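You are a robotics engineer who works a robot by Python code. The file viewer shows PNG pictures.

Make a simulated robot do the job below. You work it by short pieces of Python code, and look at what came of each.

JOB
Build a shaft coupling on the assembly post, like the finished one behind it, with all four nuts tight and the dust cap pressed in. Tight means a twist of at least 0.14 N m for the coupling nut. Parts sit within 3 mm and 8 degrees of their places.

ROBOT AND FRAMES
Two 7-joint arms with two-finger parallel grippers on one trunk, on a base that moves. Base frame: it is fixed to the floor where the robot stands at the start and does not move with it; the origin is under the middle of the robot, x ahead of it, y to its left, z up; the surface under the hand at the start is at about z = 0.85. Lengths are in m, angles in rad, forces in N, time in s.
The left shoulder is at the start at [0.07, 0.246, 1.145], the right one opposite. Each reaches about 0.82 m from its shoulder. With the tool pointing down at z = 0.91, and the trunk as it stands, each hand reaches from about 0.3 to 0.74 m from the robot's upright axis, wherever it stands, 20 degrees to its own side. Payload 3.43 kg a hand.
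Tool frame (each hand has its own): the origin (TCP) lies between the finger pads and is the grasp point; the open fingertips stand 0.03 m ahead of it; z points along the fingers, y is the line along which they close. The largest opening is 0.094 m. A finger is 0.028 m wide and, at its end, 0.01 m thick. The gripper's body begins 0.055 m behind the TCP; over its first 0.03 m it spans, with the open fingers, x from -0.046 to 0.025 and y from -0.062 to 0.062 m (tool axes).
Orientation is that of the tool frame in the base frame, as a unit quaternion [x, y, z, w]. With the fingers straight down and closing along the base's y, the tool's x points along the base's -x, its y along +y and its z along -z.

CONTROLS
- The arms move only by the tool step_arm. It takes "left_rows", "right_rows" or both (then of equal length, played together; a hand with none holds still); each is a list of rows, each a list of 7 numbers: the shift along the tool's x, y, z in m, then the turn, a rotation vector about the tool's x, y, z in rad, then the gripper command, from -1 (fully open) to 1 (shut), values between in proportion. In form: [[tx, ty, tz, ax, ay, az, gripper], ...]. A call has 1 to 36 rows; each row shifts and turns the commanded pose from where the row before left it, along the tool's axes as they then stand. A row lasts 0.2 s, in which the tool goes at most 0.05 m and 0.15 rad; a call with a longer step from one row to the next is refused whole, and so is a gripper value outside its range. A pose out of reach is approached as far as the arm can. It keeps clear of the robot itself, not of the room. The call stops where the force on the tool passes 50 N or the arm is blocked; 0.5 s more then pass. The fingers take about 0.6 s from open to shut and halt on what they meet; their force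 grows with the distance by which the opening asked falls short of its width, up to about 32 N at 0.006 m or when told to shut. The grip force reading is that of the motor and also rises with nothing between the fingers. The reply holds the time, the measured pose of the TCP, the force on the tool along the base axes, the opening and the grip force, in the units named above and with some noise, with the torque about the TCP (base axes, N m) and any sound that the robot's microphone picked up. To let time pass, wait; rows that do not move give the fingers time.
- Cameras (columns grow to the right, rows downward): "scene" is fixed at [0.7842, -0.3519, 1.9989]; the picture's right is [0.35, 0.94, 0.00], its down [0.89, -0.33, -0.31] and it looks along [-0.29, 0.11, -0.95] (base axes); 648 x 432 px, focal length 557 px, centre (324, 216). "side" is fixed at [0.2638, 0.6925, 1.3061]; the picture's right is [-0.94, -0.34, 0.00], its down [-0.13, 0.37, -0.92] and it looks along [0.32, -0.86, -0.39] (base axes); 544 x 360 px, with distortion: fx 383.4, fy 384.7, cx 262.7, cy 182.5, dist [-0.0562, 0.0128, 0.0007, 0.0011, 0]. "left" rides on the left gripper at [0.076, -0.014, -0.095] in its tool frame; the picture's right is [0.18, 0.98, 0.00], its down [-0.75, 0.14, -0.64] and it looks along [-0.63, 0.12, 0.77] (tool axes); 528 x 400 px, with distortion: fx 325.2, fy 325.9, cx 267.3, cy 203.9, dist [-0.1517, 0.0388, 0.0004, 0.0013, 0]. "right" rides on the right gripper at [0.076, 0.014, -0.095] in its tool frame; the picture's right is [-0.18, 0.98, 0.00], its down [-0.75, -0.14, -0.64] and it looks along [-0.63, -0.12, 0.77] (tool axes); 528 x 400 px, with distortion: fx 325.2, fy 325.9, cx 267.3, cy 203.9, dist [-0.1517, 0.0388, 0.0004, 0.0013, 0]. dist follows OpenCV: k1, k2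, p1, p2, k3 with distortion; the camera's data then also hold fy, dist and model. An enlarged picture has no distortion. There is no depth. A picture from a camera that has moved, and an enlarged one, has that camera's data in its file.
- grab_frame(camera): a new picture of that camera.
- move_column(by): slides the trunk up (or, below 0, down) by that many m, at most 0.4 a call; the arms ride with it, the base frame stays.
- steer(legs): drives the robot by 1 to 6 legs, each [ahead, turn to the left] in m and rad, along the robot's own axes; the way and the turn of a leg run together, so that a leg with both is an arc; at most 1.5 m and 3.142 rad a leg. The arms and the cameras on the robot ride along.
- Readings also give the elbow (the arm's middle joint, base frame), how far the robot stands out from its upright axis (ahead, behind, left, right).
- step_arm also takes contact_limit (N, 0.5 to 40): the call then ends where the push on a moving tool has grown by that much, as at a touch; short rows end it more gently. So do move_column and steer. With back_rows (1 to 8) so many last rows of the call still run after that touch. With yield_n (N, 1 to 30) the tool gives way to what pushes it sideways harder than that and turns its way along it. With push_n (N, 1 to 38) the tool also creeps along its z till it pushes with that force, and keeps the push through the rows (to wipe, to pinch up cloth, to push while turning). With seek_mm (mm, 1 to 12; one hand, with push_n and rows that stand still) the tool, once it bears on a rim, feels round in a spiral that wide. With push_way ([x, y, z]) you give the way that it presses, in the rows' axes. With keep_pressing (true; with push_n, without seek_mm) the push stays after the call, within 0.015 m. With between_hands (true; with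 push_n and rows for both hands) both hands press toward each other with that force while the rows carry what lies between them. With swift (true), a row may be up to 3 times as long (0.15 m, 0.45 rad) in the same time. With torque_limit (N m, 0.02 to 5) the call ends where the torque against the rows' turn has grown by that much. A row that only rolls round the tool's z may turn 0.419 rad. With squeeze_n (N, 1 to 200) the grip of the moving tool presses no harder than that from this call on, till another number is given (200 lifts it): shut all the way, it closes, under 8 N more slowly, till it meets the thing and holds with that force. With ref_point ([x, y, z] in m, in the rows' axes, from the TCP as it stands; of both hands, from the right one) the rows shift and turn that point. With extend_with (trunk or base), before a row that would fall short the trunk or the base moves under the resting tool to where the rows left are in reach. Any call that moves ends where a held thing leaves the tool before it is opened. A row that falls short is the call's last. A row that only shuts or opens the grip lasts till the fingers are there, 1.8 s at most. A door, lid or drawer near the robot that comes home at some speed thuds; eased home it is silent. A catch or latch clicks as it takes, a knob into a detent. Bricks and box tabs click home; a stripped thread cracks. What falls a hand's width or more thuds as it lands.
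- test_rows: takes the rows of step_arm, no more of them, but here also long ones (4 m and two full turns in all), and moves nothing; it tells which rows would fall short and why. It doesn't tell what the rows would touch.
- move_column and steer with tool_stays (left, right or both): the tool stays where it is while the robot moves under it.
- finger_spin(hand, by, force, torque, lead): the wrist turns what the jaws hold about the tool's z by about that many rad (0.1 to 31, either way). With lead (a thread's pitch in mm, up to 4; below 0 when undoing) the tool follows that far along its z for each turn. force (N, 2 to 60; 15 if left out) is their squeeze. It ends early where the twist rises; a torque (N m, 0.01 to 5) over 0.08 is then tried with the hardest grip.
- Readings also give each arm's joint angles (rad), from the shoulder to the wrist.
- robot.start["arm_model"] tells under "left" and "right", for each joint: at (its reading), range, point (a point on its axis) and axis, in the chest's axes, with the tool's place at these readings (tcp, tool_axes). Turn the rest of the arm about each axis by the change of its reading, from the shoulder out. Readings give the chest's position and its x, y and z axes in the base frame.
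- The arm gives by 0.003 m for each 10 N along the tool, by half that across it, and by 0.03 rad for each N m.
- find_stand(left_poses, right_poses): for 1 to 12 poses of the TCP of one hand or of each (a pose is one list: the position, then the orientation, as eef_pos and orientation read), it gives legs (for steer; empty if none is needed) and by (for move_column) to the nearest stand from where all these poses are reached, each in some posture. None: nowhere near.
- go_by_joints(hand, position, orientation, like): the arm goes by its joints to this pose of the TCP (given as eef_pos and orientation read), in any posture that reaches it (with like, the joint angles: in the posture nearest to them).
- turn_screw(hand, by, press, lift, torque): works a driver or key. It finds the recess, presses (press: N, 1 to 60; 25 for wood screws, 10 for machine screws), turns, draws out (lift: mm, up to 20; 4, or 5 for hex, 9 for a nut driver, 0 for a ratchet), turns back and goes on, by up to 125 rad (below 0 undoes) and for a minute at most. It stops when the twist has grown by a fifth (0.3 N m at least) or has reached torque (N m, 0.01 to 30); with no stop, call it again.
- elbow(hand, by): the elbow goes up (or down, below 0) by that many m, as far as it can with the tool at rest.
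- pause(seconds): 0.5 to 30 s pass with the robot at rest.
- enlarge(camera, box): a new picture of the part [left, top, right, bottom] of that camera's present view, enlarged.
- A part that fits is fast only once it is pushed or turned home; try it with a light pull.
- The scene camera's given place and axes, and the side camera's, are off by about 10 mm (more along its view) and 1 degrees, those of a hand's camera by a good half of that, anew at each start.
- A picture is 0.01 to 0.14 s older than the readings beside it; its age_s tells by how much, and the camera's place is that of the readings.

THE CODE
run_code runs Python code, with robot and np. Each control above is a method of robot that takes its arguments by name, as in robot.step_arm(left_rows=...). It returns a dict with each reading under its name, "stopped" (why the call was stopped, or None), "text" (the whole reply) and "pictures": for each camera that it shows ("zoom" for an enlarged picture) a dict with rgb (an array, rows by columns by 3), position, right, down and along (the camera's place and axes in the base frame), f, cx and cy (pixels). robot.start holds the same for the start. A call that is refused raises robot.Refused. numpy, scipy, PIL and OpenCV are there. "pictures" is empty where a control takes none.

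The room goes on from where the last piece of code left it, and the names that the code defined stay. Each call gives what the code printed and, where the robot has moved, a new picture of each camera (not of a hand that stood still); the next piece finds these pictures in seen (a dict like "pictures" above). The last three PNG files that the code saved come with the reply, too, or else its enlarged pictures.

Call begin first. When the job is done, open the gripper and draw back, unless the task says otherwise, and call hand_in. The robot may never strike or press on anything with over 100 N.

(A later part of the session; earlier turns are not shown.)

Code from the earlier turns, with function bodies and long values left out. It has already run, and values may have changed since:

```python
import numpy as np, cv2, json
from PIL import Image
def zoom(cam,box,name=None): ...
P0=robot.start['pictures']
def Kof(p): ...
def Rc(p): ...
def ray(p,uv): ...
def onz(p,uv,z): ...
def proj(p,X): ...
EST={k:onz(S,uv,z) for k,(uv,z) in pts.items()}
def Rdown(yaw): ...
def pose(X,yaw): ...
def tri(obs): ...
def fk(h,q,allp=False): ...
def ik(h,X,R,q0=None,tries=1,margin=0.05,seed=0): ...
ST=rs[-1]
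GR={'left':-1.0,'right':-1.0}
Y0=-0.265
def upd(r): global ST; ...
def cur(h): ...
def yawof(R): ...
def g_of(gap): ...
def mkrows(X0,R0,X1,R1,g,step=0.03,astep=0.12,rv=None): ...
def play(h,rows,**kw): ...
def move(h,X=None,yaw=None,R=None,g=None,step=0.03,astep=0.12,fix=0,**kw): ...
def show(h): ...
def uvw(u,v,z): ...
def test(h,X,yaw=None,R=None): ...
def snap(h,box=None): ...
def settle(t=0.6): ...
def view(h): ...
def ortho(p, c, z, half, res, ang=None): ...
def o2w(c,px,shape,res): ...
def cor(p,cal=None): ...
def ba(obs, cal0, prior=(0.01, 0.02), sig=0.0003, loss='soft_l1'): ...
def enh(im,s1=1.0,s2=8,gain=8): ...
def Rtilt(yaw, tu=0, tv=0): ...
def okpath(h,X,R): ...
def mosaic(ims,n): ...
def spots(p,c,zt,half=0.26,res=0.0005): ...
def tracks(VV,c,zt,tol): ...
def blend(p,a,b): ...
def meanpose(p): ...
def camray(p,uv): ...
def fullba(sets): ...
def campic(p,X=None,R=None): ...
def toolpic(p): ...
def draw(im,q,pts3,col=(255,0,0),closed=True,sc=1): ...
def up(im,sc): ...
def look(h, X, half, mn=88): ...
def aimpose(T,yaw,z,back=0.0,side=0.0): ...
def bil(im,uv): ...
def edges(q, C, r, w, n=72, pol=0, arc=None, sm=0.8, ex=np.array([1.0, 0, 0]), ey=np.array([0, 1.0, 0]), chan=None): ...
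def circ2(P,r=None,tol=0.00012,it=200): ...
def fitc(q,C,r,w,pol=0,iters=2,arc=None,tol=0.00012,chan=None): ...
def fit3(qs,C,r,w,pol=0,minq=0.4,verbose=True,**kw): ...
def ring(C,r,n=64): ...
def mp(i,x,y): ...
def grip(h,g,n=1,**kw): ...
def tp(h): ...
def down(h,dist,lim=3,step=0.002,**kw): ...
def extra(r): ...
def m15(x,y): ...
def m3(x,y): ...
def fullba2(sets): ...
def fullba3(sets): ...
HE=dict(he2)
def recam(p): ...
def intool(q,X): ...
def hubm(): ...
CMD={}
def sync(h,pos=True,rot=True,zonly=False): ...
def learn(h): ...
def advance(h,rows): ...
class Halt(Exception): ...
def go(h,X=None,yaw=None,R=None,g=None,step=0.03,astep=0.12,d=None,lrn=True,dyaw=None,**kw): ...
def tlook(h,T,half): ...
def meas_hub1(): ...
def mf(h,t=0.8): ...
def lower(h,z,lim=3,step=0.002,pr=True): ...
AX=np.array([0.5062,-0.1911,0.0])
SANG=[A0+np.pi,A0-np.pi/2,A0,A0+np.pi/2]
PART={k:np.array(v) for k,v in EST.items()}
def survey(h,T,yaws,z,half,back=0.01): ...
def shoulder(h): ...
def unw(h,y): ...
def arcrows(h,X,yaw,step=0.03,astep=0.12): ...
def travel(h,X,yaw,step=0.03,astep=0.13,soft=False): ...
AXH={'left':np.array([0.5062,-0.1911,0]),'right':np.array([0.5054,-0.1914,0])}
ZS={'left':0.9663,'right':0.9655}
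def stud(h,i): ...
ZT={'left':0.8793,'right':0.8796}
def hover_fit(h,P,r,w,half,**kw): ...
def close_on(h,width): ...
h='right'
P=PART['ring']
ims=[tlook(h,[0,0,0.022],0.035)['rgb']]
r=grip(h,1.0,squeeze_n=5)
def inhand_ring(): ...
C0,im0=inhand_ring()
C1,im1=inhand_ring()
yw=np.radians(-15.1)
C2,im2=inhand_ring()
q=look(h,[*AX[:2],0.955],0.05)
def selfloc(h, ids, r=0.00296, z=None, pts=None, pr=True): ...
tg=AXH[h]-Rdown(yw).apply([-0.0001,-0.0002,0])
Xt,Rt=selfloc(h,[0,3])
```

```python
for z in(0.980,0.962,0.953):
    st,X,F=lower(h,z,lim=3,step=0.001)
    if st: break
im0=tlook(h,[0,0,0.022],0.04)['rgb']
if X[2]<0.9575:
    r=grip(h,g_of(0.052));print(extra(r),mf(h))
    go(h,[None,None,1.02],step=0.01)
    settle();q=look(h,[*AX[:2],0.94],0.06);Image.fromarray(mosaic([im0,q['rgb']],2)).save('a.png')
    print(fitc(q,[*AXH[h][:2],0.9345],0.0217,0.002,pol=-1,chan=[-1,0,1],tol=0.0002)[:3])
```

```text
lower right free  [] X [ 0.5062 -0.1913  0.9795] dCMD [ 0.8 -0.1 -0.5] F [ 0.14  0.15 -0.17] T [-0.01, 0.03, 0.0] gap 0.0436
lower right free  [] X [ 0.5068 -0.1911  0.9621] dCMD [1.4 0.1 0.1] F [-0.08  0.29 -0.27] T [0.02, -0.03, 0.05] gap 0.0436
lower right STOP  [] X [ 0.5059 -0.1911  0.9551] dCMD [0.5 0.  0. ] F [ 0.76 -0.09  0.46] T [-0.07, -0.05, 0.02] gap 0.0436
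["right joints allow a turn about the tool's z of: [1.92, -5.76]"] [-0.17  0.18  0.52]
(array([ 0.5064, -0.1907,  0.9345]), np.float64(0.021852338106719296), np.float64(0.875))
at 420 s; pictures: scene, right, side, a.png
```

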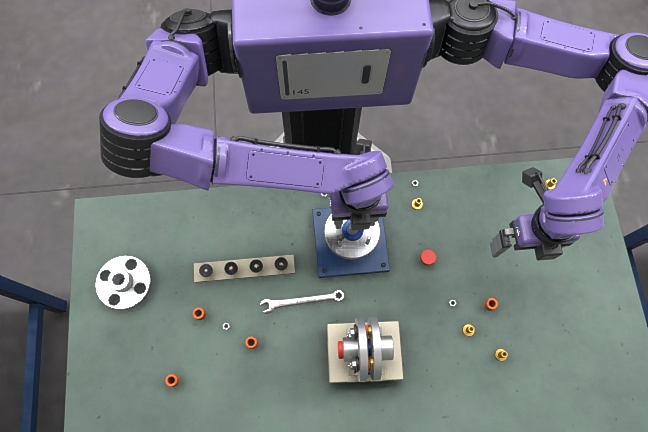

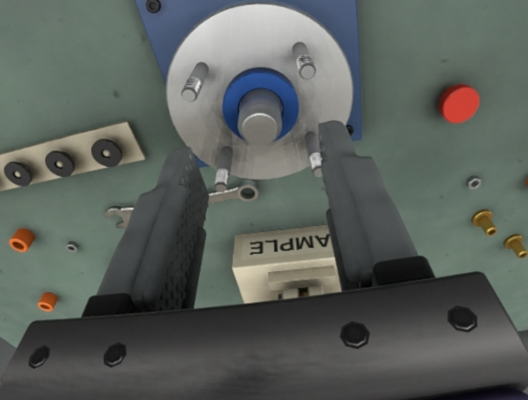

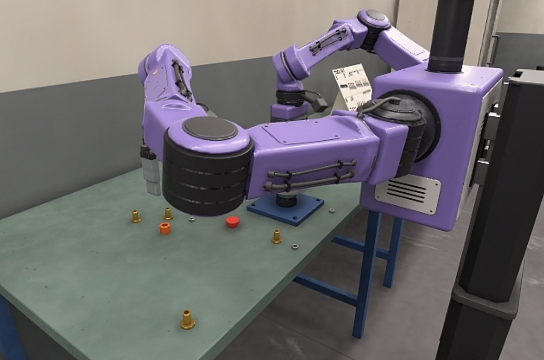

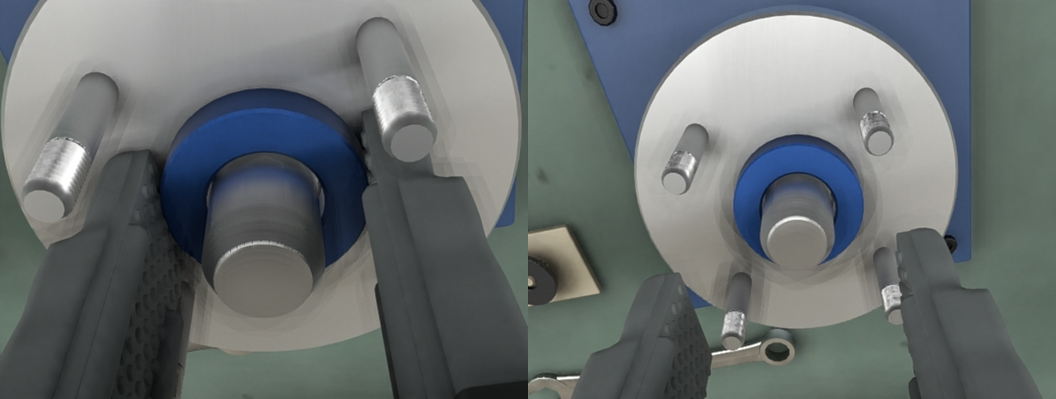

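```python
def qextra(r): return [l for l in extra(r) if 'joints allow' not in l]
def overlay(q,C,r):
    im=q['rgb'].copy()
    if r>0: draw(im,q,ring(C,r),col=(0,255,255))
    return im
KIND={'sleeve':dict(top=0.877,r=0.00433,pol=1,chan=None,width=0.013,tip=0.860,half=0.02,H=0.027,sq=8),
      'bush':dict(top=0.869,r=0.00695,pol=1,chan=None,width=0.023,tip=0.857,half=0.02,H=0.019,sq=8)}
def findtop(h,P,K,w=0.004):
    q=look(h,[P[0],P[1],K['top']],K['half']);best=None
    for dx,dy in [(0,0)]+[(w*np.cos(a),w*np.sin(a)) for a in np.arange(6)*np.pi/3]:
        C,rr,ql,_=fitc(q,[P[0]+dx,P[1]+dy,K['top']],K['r'],K['r']*0.6,pol=K['pol'],chan=K['chan'])
        C,rr,ql,_=fitc(q,C,K['r'],0.0006,pol=K['pol'],chan=K['chan'])
        sc=ql-abs(rr-K['r'])/0.001
        if best is None or sc>best[0]: best=(sc,C,rr,ql)
        if sc>0.85: break
    return (q,)+best[1:]
IH={}
def pick(h,name,kind,yaw,ztrav=1.01,extra_open=0.014):
    K=KIND[kind];P=np.array(PART[name]);ims=[]
    GR[h]=g_of(0.06)
    if CMD[h][0][2]<ztrav-0.002: go(h,[None,None,ztrav])
    travel(h,[P[0],P[1],ztrav],yaw)
    go(h,[P[0],P[1],K['top']+0.055]);settle(0.5)
    q,C,rr,ql=findtop(h,P,K);print('hover',C,round(rr*1000,2),round(ql,2));ims.append(overlay(q,C,rr))
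    if ql<0.7 or abs(rr-K['r'])>0.0003: Image.fromarray(ims[0]).save('a.png');raise Halt('part not found')
    PART[name]=C
    GR[h]=g_of(K['width']+extra_open)
    go(h,[C[0],C[1],K['top']+0.036]);zg=ZT[h]+K['tip']-0.85
    st,X,F=lower(h,zg,lim=3,step=0.002)
    if st and X[2]>zg+0.0012: raise Halt('touch on the way down')
    q=look(h,C,K['half']);Xm=0.5*(q['TX']+CMD[h][0]);zt=Xm[2]-K['top'];qt=toolpic(q)
    c,rr,ql,_=fitc(qt,[0,0,zt],K['r'],0.002,pol=K['pol'],chan=K['chan']);print('before close',c*1000,round(rr*1000,3),round(ql,2));ims.append(overlay(qt,c,rr))
    grip(h,g_of(K['width']+0.004),squeeze_n=5);r=grip(h,1.0,squeeze_n=5)
    if K['sq']!=5: r=grip(h,1.0,n=3,squeeze_n=K['sq'])
    print('closed',ST[h+'_finger_gap'],ST[h+'_grip_force'],qextra(r))
    if abs(ST[h+'_finger_gap']-K['width'])>0.003: Image.fromarray(mosaic(ims,2)).save('a.png');raise Halt('bad grip')
    qt=tlook(h,[0,0,zt+0.008],K['half']);ims.append(overlay(qt,[c[0],0,zt],K['r']))
    go(h,d=[0,0,0.025],step=0.008);settle(0.5)
    qt=tlook(h,[0,0,zt+0.008],K['half'])
    c2,rr,ql,_=fitc(qt,[c[0],0,zt],K['r'],0.001,pol=K['pol'],chan=K['chan']);print('in hand',c2*1000,round(rr*1000,3),round(ql,2),ST[h+'_finger_gap']);ims.append(overlay(qt,c2,rr))
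    IH[h]=np.array([c[0],0,zt+K['H']]) # bottom centre in tool frame
    if ql>0.55 and abs(rr-K['r'])<0.00012: IH[h][:2]=c2[:2]
    Image.fromarray(mosaic(ims,2)).save('a.png');print('IH',IH[h]*1000)
for k in('s1','s3','s4','b2','b3','b4','n1','n2','n3','n4','cap','w1','w2','w3','w4'): PART[k]=EST[k]+[0.003,-0.001,0]
pick('right','s1','sleeve',Y0+0.8,ztrav=1.02)
```

```text
hover [ 0.4785 -0.0248  0.877 ] 4.33 1.0
lower right free  [] X [ 0.4785 -0.0249  0.891 ] dCMD [-0.1 -0.1  1.4] F [ 0.37  0.2  -0.03] T [-0.02, -0.02, -0.01] gap 0.0271
before close [ 1.2856  0.2649 13.2823] 4.273 1.0
closed 0.0124 6.5 []
in hand [ 1.1826  0.2447 13.2823] 4.296 0.85 0.0124
IH [ 1.1826  0.2447 40.2823]
at 434 s; pictures: scene, right, side, a.png
```

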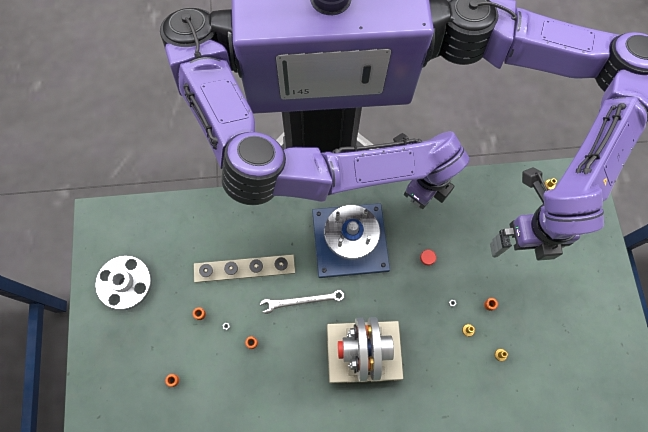

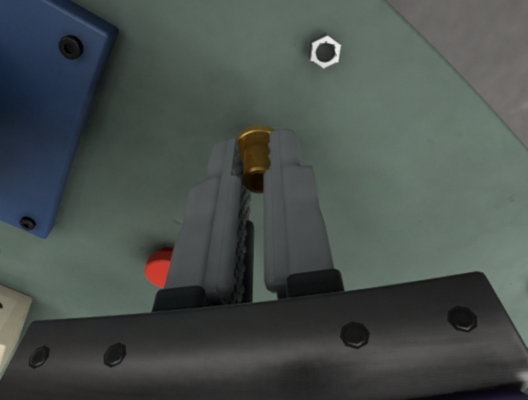

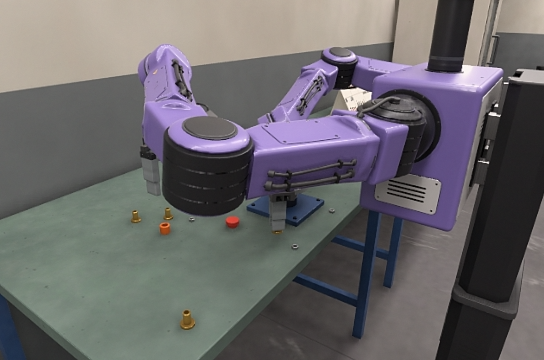

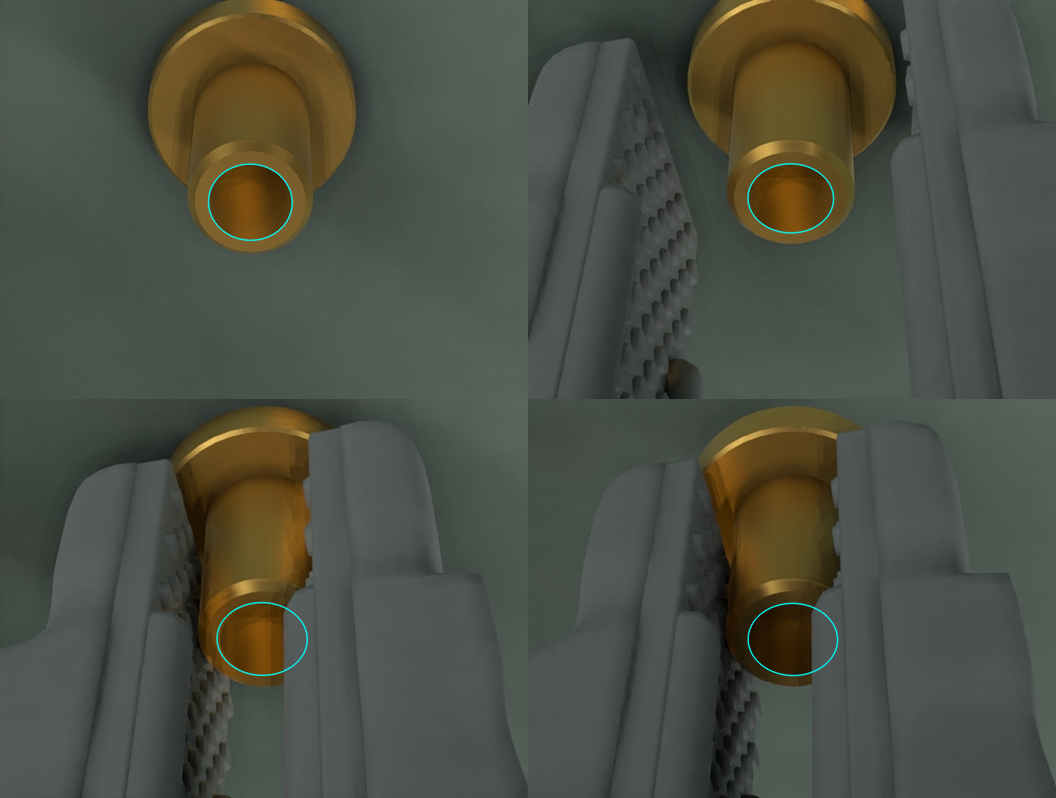

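```python
def depthfix(q,C,rr,rtrue,wt=0.65):
    s=1+wt*(rtrue/rr-1);return q['position']+(np.array(C)-q['position'])*s
qt=tlook('right',[0,0,0.02],0.02)
c=depthfix(qt,[0.0012856,0.00026,0.0132823],0.004273,0.00433);print(c*1000)
IH['right']=np.array([c[0]-0.0001,0.0001,c[2]+0.027])
def visible_studs(h,i):
    X,R=CMD[h];out=[]
    for j in range(4):
        if j==i: continue
        t=R.inv().apply(stud(h,j)-X);q=toolpic(dict(P0[h],hand=h));uv=proj(q,t)
        if not(25<uv[0]<500 and 22<uv[1]<255): continue
        # occlusion by fingers
        o=HE[h][0];gap=ST[h+'_finger_gap'];blocked=False
        for s in np.linspace(0,1,60):
            p=o+s*(t-o)
            if abs(p[0])<0.018 and -0.06<p[2]<0.033 and abs(p[1])<gap/2+(0.0135 if p[2]>0.003 else 0.021): blocked=True
        if not blocked: out.append(j)
    return out
def align(h,i,yaw,zhover,zmin,tol=0.0004,n=5,ids=None):
    # bring the held part's bottom centre over stud i; zhover, zmin: TCP heights
    T=stud(h,i);tg=T-Rdown(yaw).apply(IH[h])
    go(h,[tg[0],tg[1],zhover],yaw)
    for k in range(n):
        settle(0.5)
        res=selfloc(h,visible_studs(h,i) if ids is None else ids)
        if res is None: raise Halt('no stud seen')
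        Xt,Rt=res;e=(Xt+Rt.apply(IH[h])-T);print('  err mm',(e*1000).round(2))
        if np.linalg.norm(e[:2])<tol: return e
        if k==n-1: break
        z=CMD[h][0][2]-0.0014
        if z<zmin: z=zhover
        go(h,[CMD[h][0][0]-0.85*e[0],CMD[h][0][1]-0.85*e[1],z],lrn=False)
    return e
def carry(h,i,yaw,ztrav):
    if CMD[h][0][2]<ztrav-0.002: go(h,[None,None,ztrav],step=0.02)
    travel(h,[*stud(h,i)[:2],ztrav],yaw,step=0.025)
h='right';i=3;yw=np.radians(119.9)
carry(h,i,yw,1.035)
zc=ZS[h]+IH[h][2]
e=align(h,i,yw,zc+0.007,zc+0.0015)
Image.fromarray(tlook(h,[0,0,0.04],0.03)['rgb']).save('a.png')
```

```text
[ 0.6475  0.118  14.1697]
  selfloc n 2 true-CMD [-0.03 -0.38 -0.34] true-read [ 0.18 -0.76 -0.08] tilt [-0.0019  0.0005]
  err mm [-0.13 -0.32  6.64]
at 440 s; pictures: scene, right, side, a.png
```

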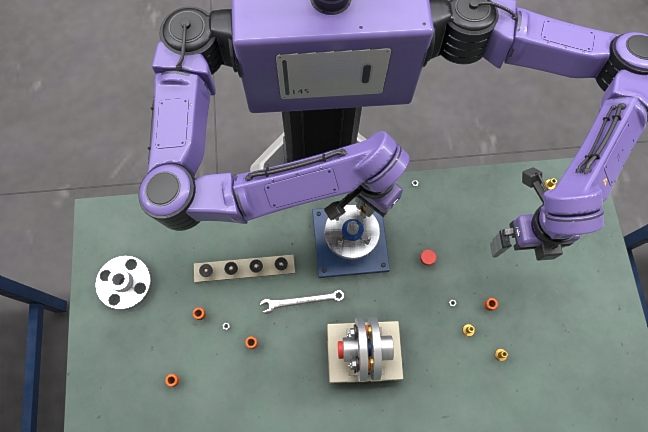

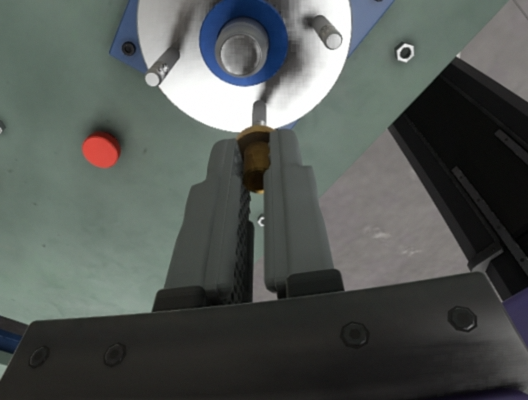

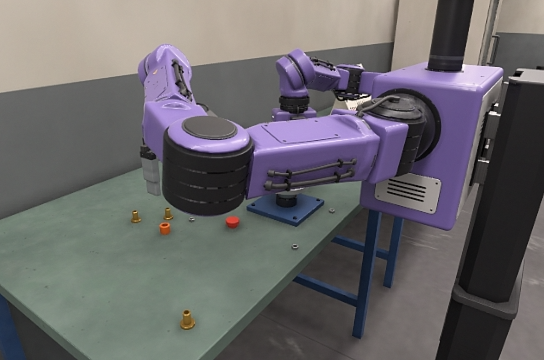

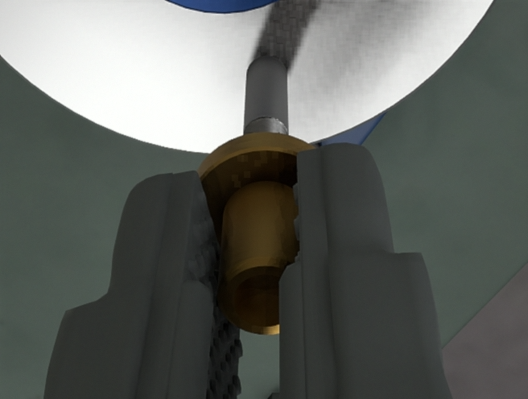

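```python
zseat=ZS[h]-0.040+IH[h][2]
for z in(zc-0.008,zseat+0.01,zseat-0.003):
    st,X,F=lower(h,z,lim=2.5,step=0.001)
    if st: break
print('above seat mm',(X[2]-zseat)*1000)
Image.fromarray(tlook(h,[0,0,0.025],0.03)['rgb']).save('a.png')
```

```text
lower right free  [] X [ 0.4855 -0.1587  0.9988] dCMD [-0.3 -1.5  0.2] F [ 0.06 -0.06 -0.31] T [0.01, 0.0, 0.02] gap 0.0124
lower right free  [] X [ 0.486  -0.1581  0.9762] dCMD [ 0.1 -0.9 -0.5] F [-0.69  0.22 -0.33] T [-0.02, 0.0, 0.01] gap 0.0124
lower right STOP  [] X [ 0.4864 -0.1582  0.9661] dCMD [ 0.6 -1.   0. ] F [-0.39 -0.01  0.35] T [-0.02, 0.01, 0.01] gap 0.0124
above seat mm -0.5432947991298454
at 454 s; pictures: scene, right, side, a.png
```

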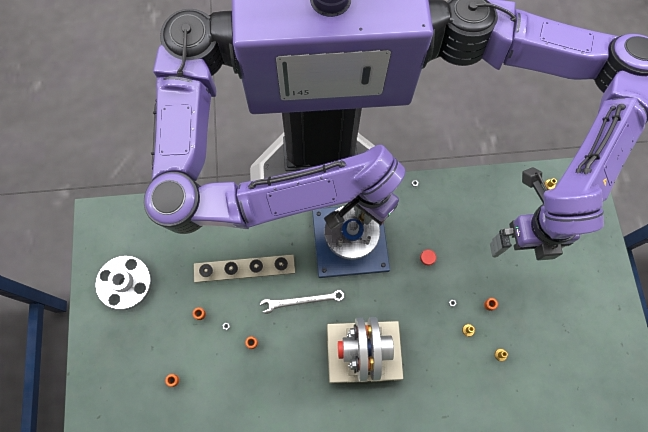

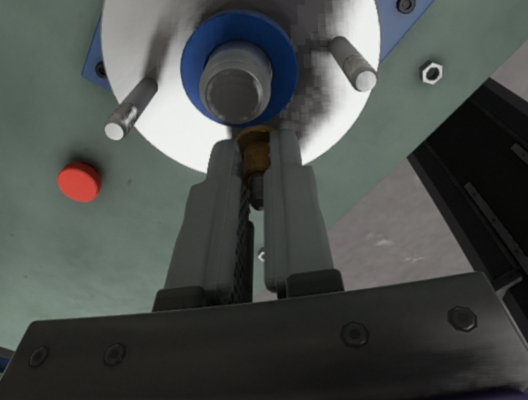

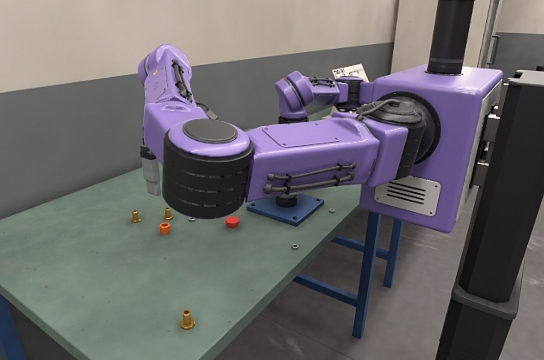

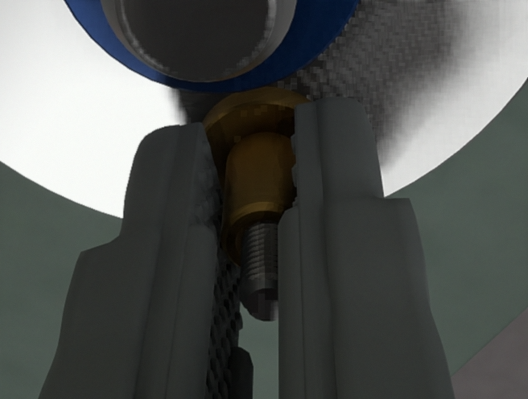

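```python
def release(h,gap,zup,step=0.01):
    r=grip(h,g_of(gap));F=mf(h,0.5);print('released',ST[h+'_finger_gap'],F,qextra(r))
    go(h,[None,None,zup],step=step,lrn=False);learn(h)
release('right',0.024,1.03)
def pick(h,name,kind,yaw,ztrav=1.02,extra_open=0.014):
    K=KIND[kind];P=np.array(PART[name]);ims=[]
    GR[h]=g_of(0.06)
    if CMD[h][0][2]<ztrav-0.002: go(h,[None,None,ztrav])
    travel(h,[P[0],P[1],ztrav],yaw)
    go(h,[P[0],P[1],K['top']+0.055]);settle(0.5)
    q,C,rr,ql=findtop(h,P,K);print('hover',C,round(rr*1000,2),round(ql,2));ims.append(overlay(q,C,rr))
    if ql<0.7 or abs(rr-K['r'])>0.0003: Image.fromarray(ims[0]).save('a.png');raise Halt('part not found')
    PART[name]=C
    GR[h]=g_of(K['width']+extra_open)
    go(h,[C[0],C[1],K['top']+0.036]);zg=ZT[h]+K['tip']-0.85
    st,X,F=lower(h,zg,lim=3,step=0.002)
    if st and X[2]>zg+0.0012: raise Halt('touch on the way down')
    q=look(h,C,K['half']);Xm=0.5*(q['TX']+CMD[h][0]);zt=Xm[2]-K['top'];qt=toolpic(q)
    c,rr,ql,_=fitc(qt,[0,0,zt],K['r'],0.002,pol=K['pol'],chan=K['chan'])
    c,rr,ql,_=fitc(qt,c,K['r'],0.0005,pol=K['pol'],chan=K['chan']);ims.append(overlay(qt,c,rr))
    print('before close',c*1000,round(rr*1000,3),round(ql,2))
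    if ql<0.6 or abs(rr/K['r']-1)>0.025: Image.fromarray(mosaic(ims,2)).save('a.png');raise Halt('poor fit')
    c=depthfix(qt,c,rr,K['r']);zt=c[2]
    grip(h,g_of(K['width']+0.004),squeeze_n=5);r=grip(h,1.0,squeeze_n=5)
    if K['sq']!=5: r=grip(h,1.0,n=3,squeeze_n=K['sq'])
    print('closed',ST[h+'_finger_gap'],ST[h+'_grip_force'],qextra(r))
    qt=tlook(h,[0,0,zt+0.008],K['half']);ims.append(overlay(qt,[c[0],0,zt],K['r']))
    if abs(ST[h+'_finger_gap']-K['width'])>0.003: Image.fromarray(mosaic(ims,2)).save('a.png');raise Halt('bad grip')
    go(h,d=[0,0,0.025],step=0.008);settle(0.5)
    qt=tlook(h,[0,0,zt+0.008],K['half'])
    c2,rr,ql,_=fitc(qt,[c[0],0,zt],K['r'],0.001,pol=K['pol'],chan=K['chan']);print('in hand',c2*1000,round(rr*1000,3),round(ql,2),ST[h+'_finger_gap']);ims.append(overlay(qt,c2,rr))
    IH[h]=np.array([c[0],0,zt+K['H']]) # bottom centre in tool frame
    if ql>0.55 and abs(rr-K['r'])<0.00012: IH[h][:2]=c2[:2]
    Image.fromarray(mosaic(ims,2)).save('a.png');print('IH',IH[h]*1000)
def put(h,i,yaw,ztop,zrest,ztrav=1.035,lim=2.5,opengap=0.024,zup=1.03,ids=None):
    # ztop: height of the thing that enters the part; zrest: height where the part's bottom rests
    carry(h,i,yaw,ztrav)
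    zc=ZS[h]+IH[h][2]
    e=align(h,i,yaw,zc+0.007,zc+0.0015,ids=ids)
    zseat=zrest+IH[h][2]
    for z in(ztop+IH[h][2]-0.006,zseat-0.003):
        if z<zseat-0.0031: continue
        st,X,F=lower(h,z,lim=lim,step=0.001)
        if st: break
    print('above seat mm',round((X[2]-zseat)*1000,2))
    Image.fromarray(tlook(h,[0,0,0.025],0.03)['rgb']).save('b.png')
    if X[2]-zseat>0.0015: raise Halt('not seated')
    release(h,opengap,zup)
RPARK=uvw(0.56,-0.38,1.03);LPARK=uvw(0.56,0.3,1.03)
travel('right',RPARK,Y0+0.5)
pick('left','s2','sleeve',Y0-0.8)
put('left',1,SANG[1],ZS['left'],ZS['left']-0.04)
```

```text
released 0.0236 [ 0.1  -0.21 -0.3 ] []
hover [0.5379 0.2715 0.877 ] 4.33 1.0
lower left free  [] X [0.5378 0.2727 0.8897] dCMD [-0.1  1.1  0.4] F [-0.24  0.09 -0.28] T [-0.03, -0.02, 0.01] gap 0.0268
before close [-1.0075 -0.7184 12.521 ] 4.315 1.0
closed 0.0126 4.9 []
in hand [-1.4701 -0.068  12.7588] 4.318 0.81 0.0126
IH [-1.4701 -0.068  39.7588]
  selfloc n 2 true-CMD [ 0.01  1.3  -0.32] true-read [0.02 0.87 0.25] tilt [-0.0006 -0.0029]
  err mm [-0.04  1.21  6.66]
  selfloc n 2 true-CMD [-0.44  1.08 -0.2 ] true-read [0.67 0.49 0.3 ] tilt [-0.001  -0.0022]
  err mm [-0.47 -0.    5.39]
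  selfloc n 2 true-CMD [0.25 0.55 0.88] true-read [-0.53  0.84  0.12] tilt [-0.0015 -0.003 ]
  err mm [ 0.6  -0.56  5.06]
  selfloc n 2 true-CMD [0.16 1.12 1.06] true-read [ 0.17 -0.02  0.25] tilt [-0.001  -0.0023]
  err mm [0.01 0.51 3.84]
  selfloc n 2 true-CMD [-0.37  0.59  0.47] true-read [-0.35 -0.07  0.19] tilt [-0.0007 -0.0018]
  err mm [-0.52 -0.43  7.47]
lower left free  [] X [ 0.5251 -0.2248  0.9993] dCMD [ 0.3 -0.4 -0.7] F [-0.13  0.16 -0.28] T [0.01, -0.02, 0.02] gap 0.0126
lower left STOP  [] X [ 0.5246 -0.2241  0.9645] dCMD [-0.1  0.3  0. ] F [-0.06  0.76  0.22] T [0.03, 0.03, 0.01] gap 0.0126
above seat mm -1.53
released 0.0237 [-0.03  0.28 -0.16] []
at 503 s; pictures: scene, right, left, side, a.png, b.png
```

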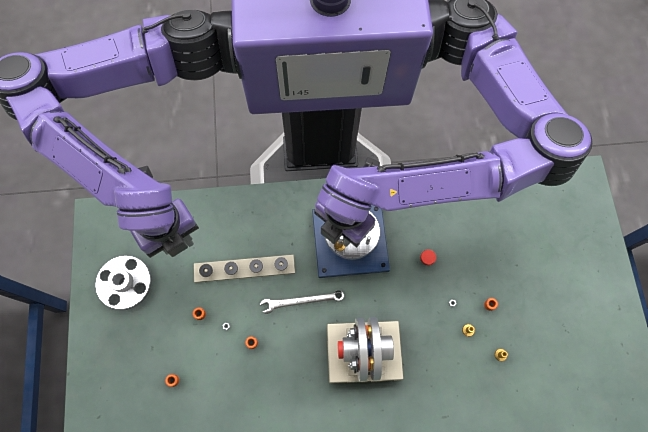

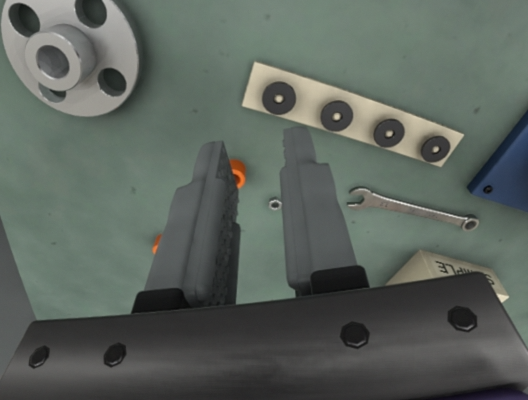

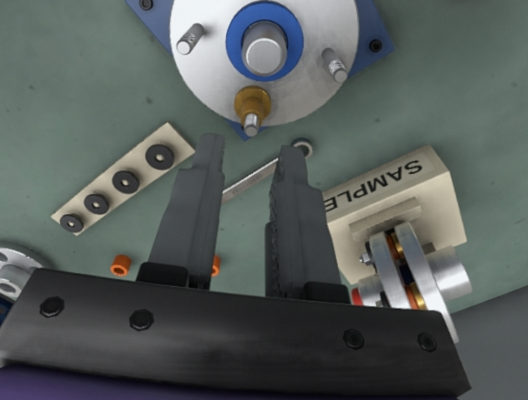

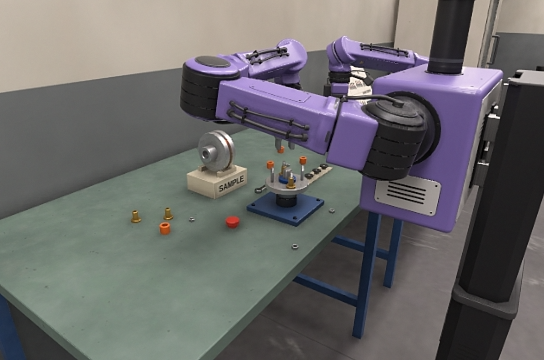

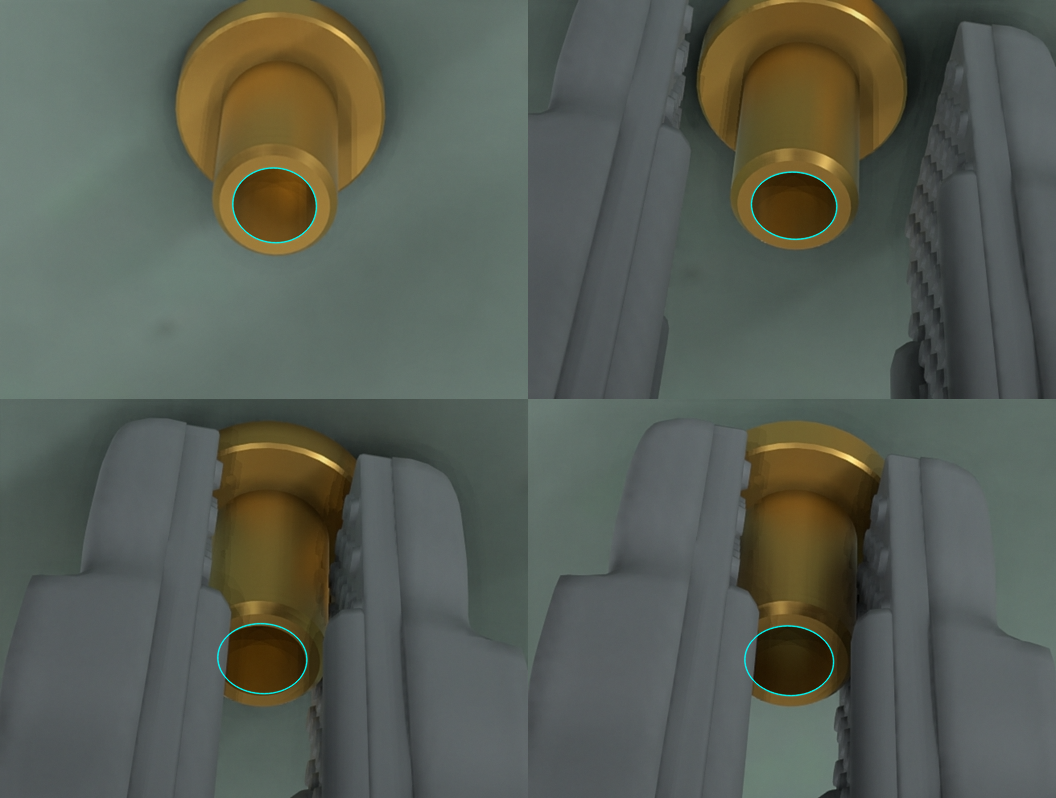

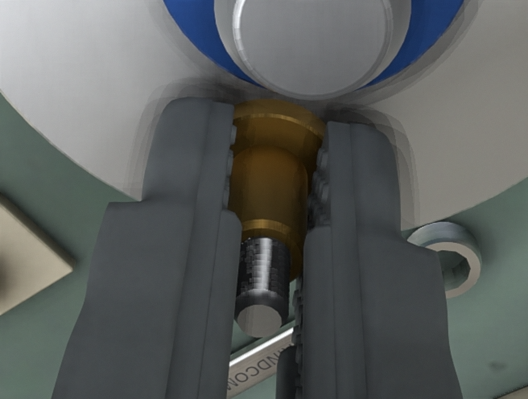

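```python
travel('left',uvw(0.6,0.15,1.03),Y0-0.4)
pick('left','s3','sleeve',Y0-0.3)
travel('left',uvw(0.6,0.12,1.035),Y0-0.4)
put('left',2,SANG[2],ZS['left'],ZS['left']-0.04)
```

```text
hover [ 0.7657 -0.0327  0.877 ] 4.36 1.0
lower left free  [] X [ 0.7664 -0.0329  0.8894] dCMD [ 0.7 -0.2  0.1] F [ 0.05 -0.06 -0.13] T [0.0, 0.03, 0.02] gap 0.0271
before close [ 0.9854 -1.5121 12.3617] 4.296 1.0
closed 0.0128 6.1 []
in hand [ 0.6842 -0.16   12.9162] 4.309 0.82 0.0128
IH [ 0.6842 -0.16   39.9162]
  selfloc n 2 true-CMD [ 0.21  0.3  -0.66] true-read [0.58 0.78 0.09] tilt [-0.0012  0.0025]
  err mm [0.16 0.41 6.3 ]
  selfloc n 2 true-CMD [ 0.22  0.5  -0.44] true-read [ 0.23 -0.77  0.12] tilt [-0.0005  0.0016]
  err mm [0.07 0.23 5.12]
lower left free  [] X [ 0.5406 -0.1707  0.9993] dCMD [ 0.4  0.9 -0.9] F [-0.36 -0.51 -0.22] T [-0.05, 0.03, 0.01] gap 0.0128
lower left STOP  [] X [ 0.5409 -0.1719  0.9649] dCMD [ 0.7 -0.2  0. ] F [0.11 0.14 0.72] T [-0.01, 0.01, -0.02] gap 0.0128
above seat mm -1.3
released 0.0236 [-0.15  0.3   0.09] []
at 540 s; pictures: scene, left, side, a.png, b.png
```

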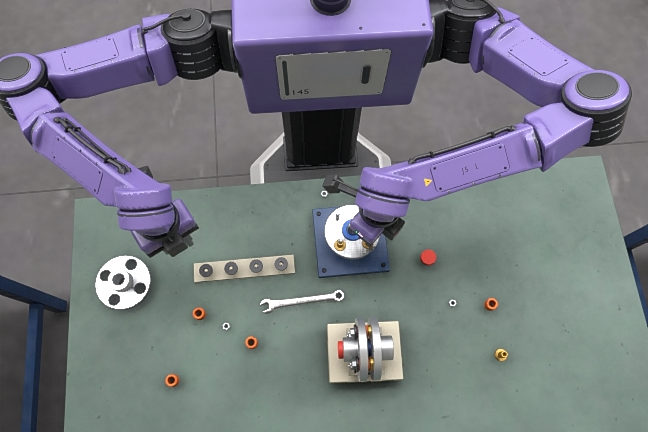

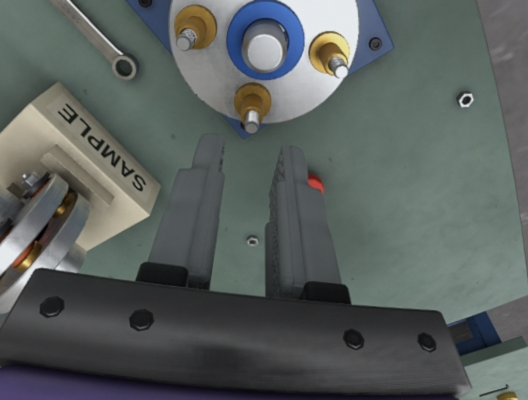

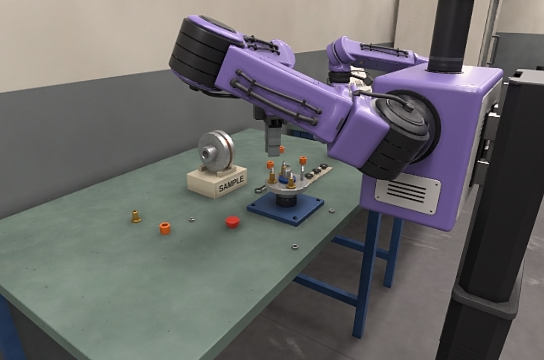

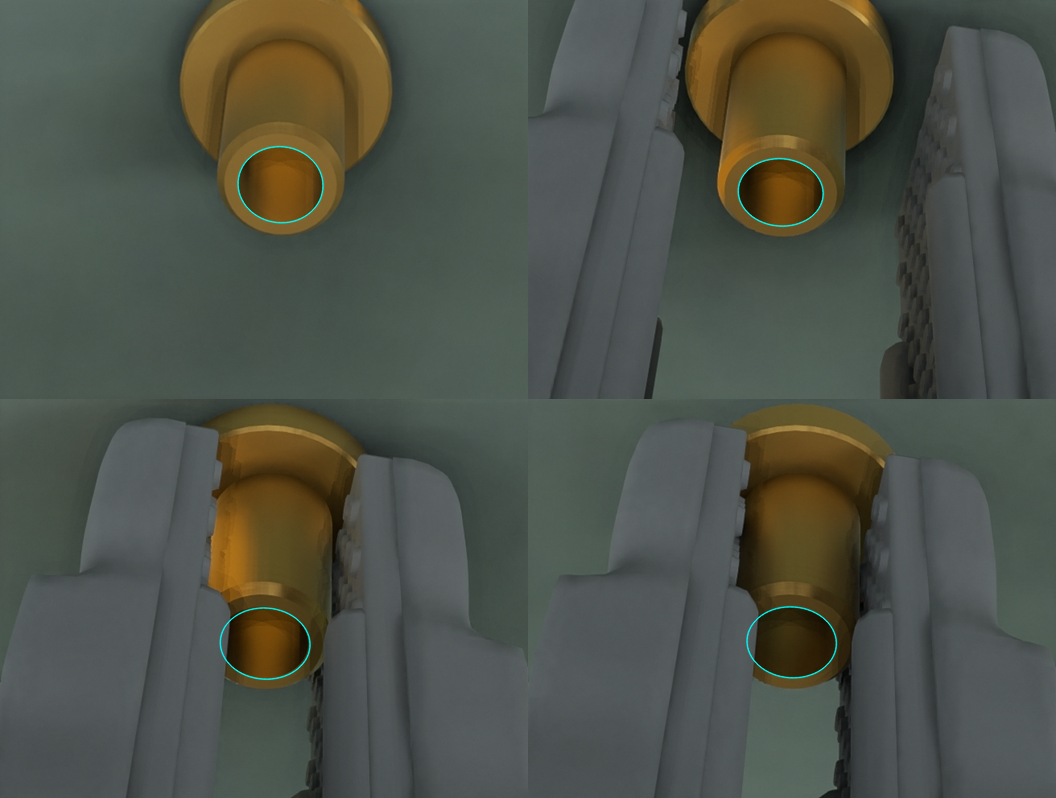

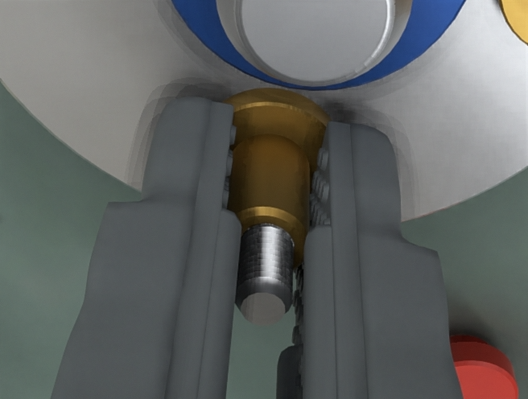

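```python
travel('left',uvw(0.6,0.15,1.03),Y0-0.4)
pick('left','s4','sleeve',Y0-0.3,ztrav=1.0)
go('left',[None,None,1.0]);travel('left',uvw(0.6,0.15,1.035),Y0-0.8)
put('left',0,SANG[0],ZS['left'],ZS['left']-0.04)
```

```text
hover [0.8315 0.0081 0.877 ] 4.32 1.0
lower left free  [] X [0.8321 0.0088 0.8905] dCMD [0.6 0.6 1.2] F [-0.11  0.12 -0.45] T [-0.06, 0.01, 0.03] gap 0.027
before close [ 0.1453 -1.096  12.9115] 4.299 1.0
closed 0.0129 5.9 []
in hand [-0.0553 -0.0985 13.4135] 4.311 0.83 0.0129
IH [-0.0553 -0.0985 40.4135]
  selfloc n 2 true-CMD [ 1.21 -0.18 -0.36] true-read [0.79 0.57 0.2 ] tilt [0.0007 0.0016]
  err mm [ 1.27 -0.17  6.57]
  selfloc n 2 true-CMD [ 1.32  0.4  -0.57] true-read [0.57 0.25 0.4 ] tilt [0.0014 0.001 ]
  err mm [0.33 0.53 4.97]
  selfloc n 2 true-CMD [ 1.43 -0.22 -0.19] true-read [-0.03 -0.11 -0.6 ] tilt [0.0011 0.0006]
  err mm [ 0.14 -0.56  3.94]
  selfloc n 2 true-CMD [ 0.99  0.36 -0.1 ] true-read [ 0.3   0.   -0.16] tilt [0.0006 0.0011]
  err mm [-0.43  0.52  2.64]
  selfloc n 2 true-CMD [ 0.7   0.58 -0.11] true-read [ 1.04 -0.1  -0.24] tilt [0.0012 0.0008]
  err mm [-0.33  0.29  6.89]
lower left free  [] X [ 0.4722 -0.2116  1.0003] dCMD [ 0.7 -0.8 -0.4] F [ 0.   -0.34 -0.62] T [0.02, -0.01, 0.01] gap 0.0129
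lower left STOP  [] X [ 0.4736 -0.2104  0.9661] dCMD [2.  0.4 0. ] F [ 0.17 -0.06  0.68] T [0.01, 0.02, 0.03] gap 0.0129
above seat mm -0.66
released 0.0235 [ 0.38 -0.24 -0.07] []
at 585 s; pictures: scene, left, side, a.png, b.png
```

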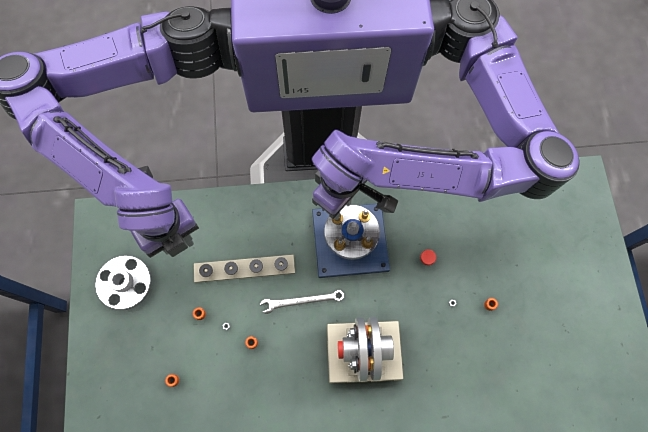

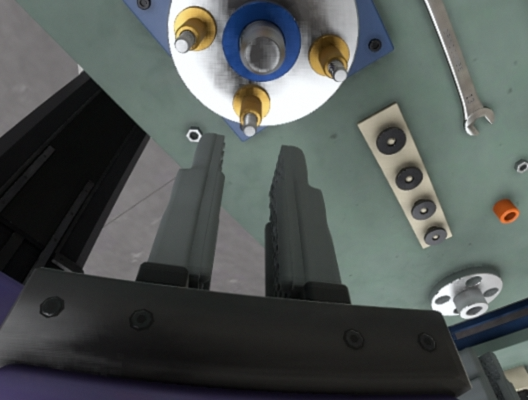

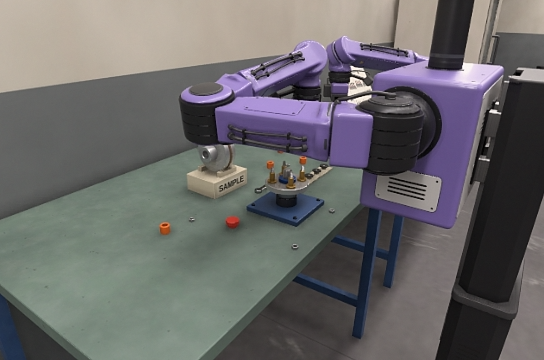

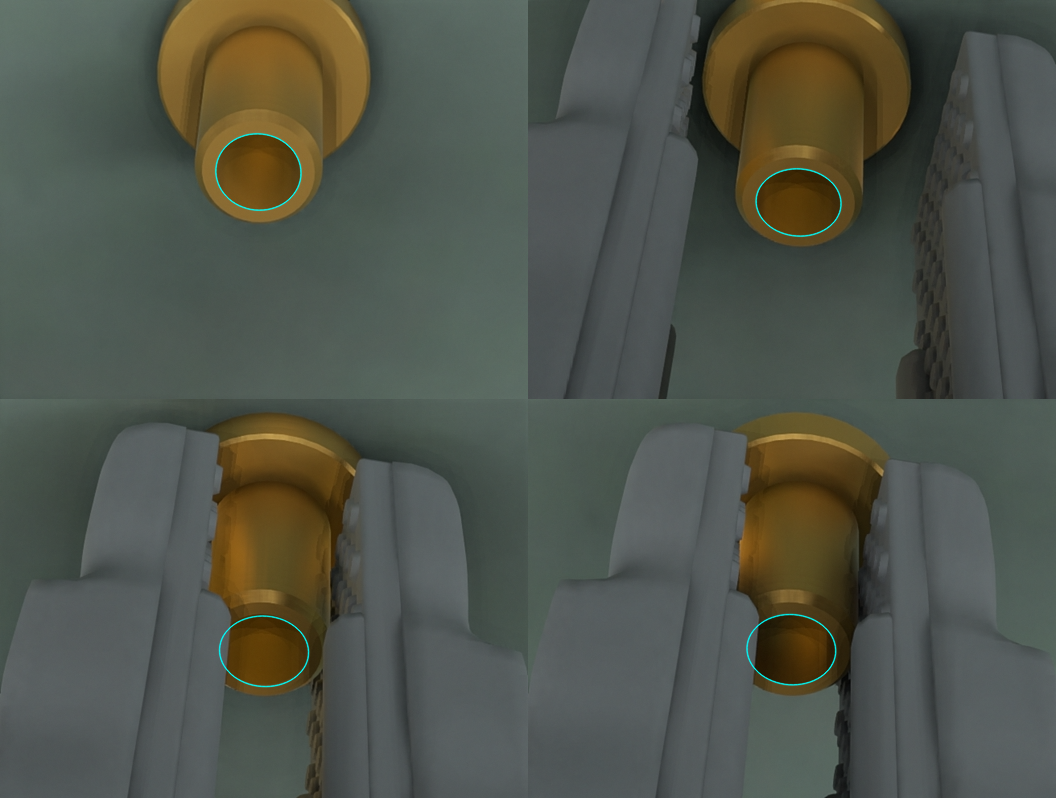

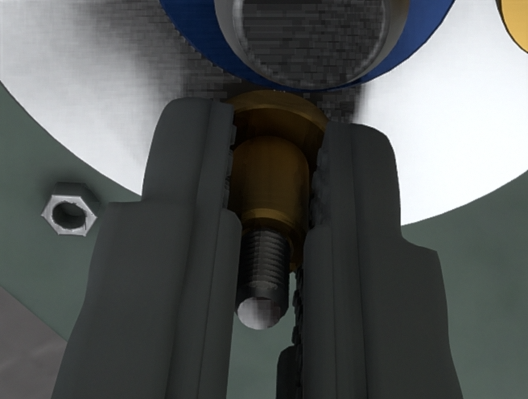

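```python
travel('left',uvw(0.6,0.15,1.03),Y0-0.8)
pick('left','b1','bush',Y0-0.3,ztrav=1.0)
go('left',[None,None,1.0]);travel('left',uvw(0.6,0.15,1.035),Y0-0.8)
put('left',1,SANG[1],ZS['left']-0.013,ZS['left']-0.0345,opengap=0.033)
```

```text
hover [0.7349 0.0295 0.869 ] 6.98 1.0
lower left free  [] X [0.7345 0.029  0.8855] dCMD [-0.3 -0.5 -0.8] F [ 0.03 -0.03  0.09] T [0.03, -0.01, -0.02] gap 0.039
before close [ 1.1136  0.3849 16.8786] 6.977 0.92
closed 0.0224 6.6 []
in hand [ 1.6307 -0.1181 16.5994] 6.921 0.71 0.0224
IH [ 1.6307 -0.1181 35.5994]
  selfloc n 2 true-CMD [ 0.34  2.59 -0.84] true-read [0.9  0.37 0.57] tilt [ 0.     -0.0035]
  err mm [0.3  2.62 6.02]
  selfloc n 2 true-CMD [-0.59  1.82 -0.45] true-read [ 0.34  0.62 -0.15] tilt [ 0.0007 -0.0034]
  err mm [-0.86 -0.36  5.02]
  selfloc n 2 true-CMD [-0.37  0.99 -0.2 ] true-read [ 0.5   0.12 -0.28] tilt [ 0.0014 -0.0039]
  err mm [ 0.12 -0.9   3.86]
  selfloc n 2 true-CMD [0.18 0.91 0.83] true-read [-0.24  0.57  0.46] tilt [ 0.0006 -0.0039]
  err mm [ 0.54 -0.22  3.49]
  selfloc n 2 true-CMD [0.79 0.46 0.4 ] true-read [ 1.21  1.19 -0.07] tilt [ 0.0014 -0.0027]
  err mm [ 0.71 -0.44  7.39]
lower left free  [] X [ 0.5262 -0.2267  0.9829] dCMD [-0.1  0.2  0. ] F [ 0.25 -0.14  0.09] T [0.0, 0.0, -0.02] gap 0.0224
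lower left STOP  [] X [ 0.5262 -0.2281  0.9673] dCMD [-0.1 -1.2  0. ] F [ 0.5  -0.05  0.53] T [0.03, 0.04, 0.01] gap 0.0224
above seat mm -0.11
released 0.0326 [-0.33  0.37  0.01] []
at 626 s; pictures: scene, left, side, a.png, b.png
```

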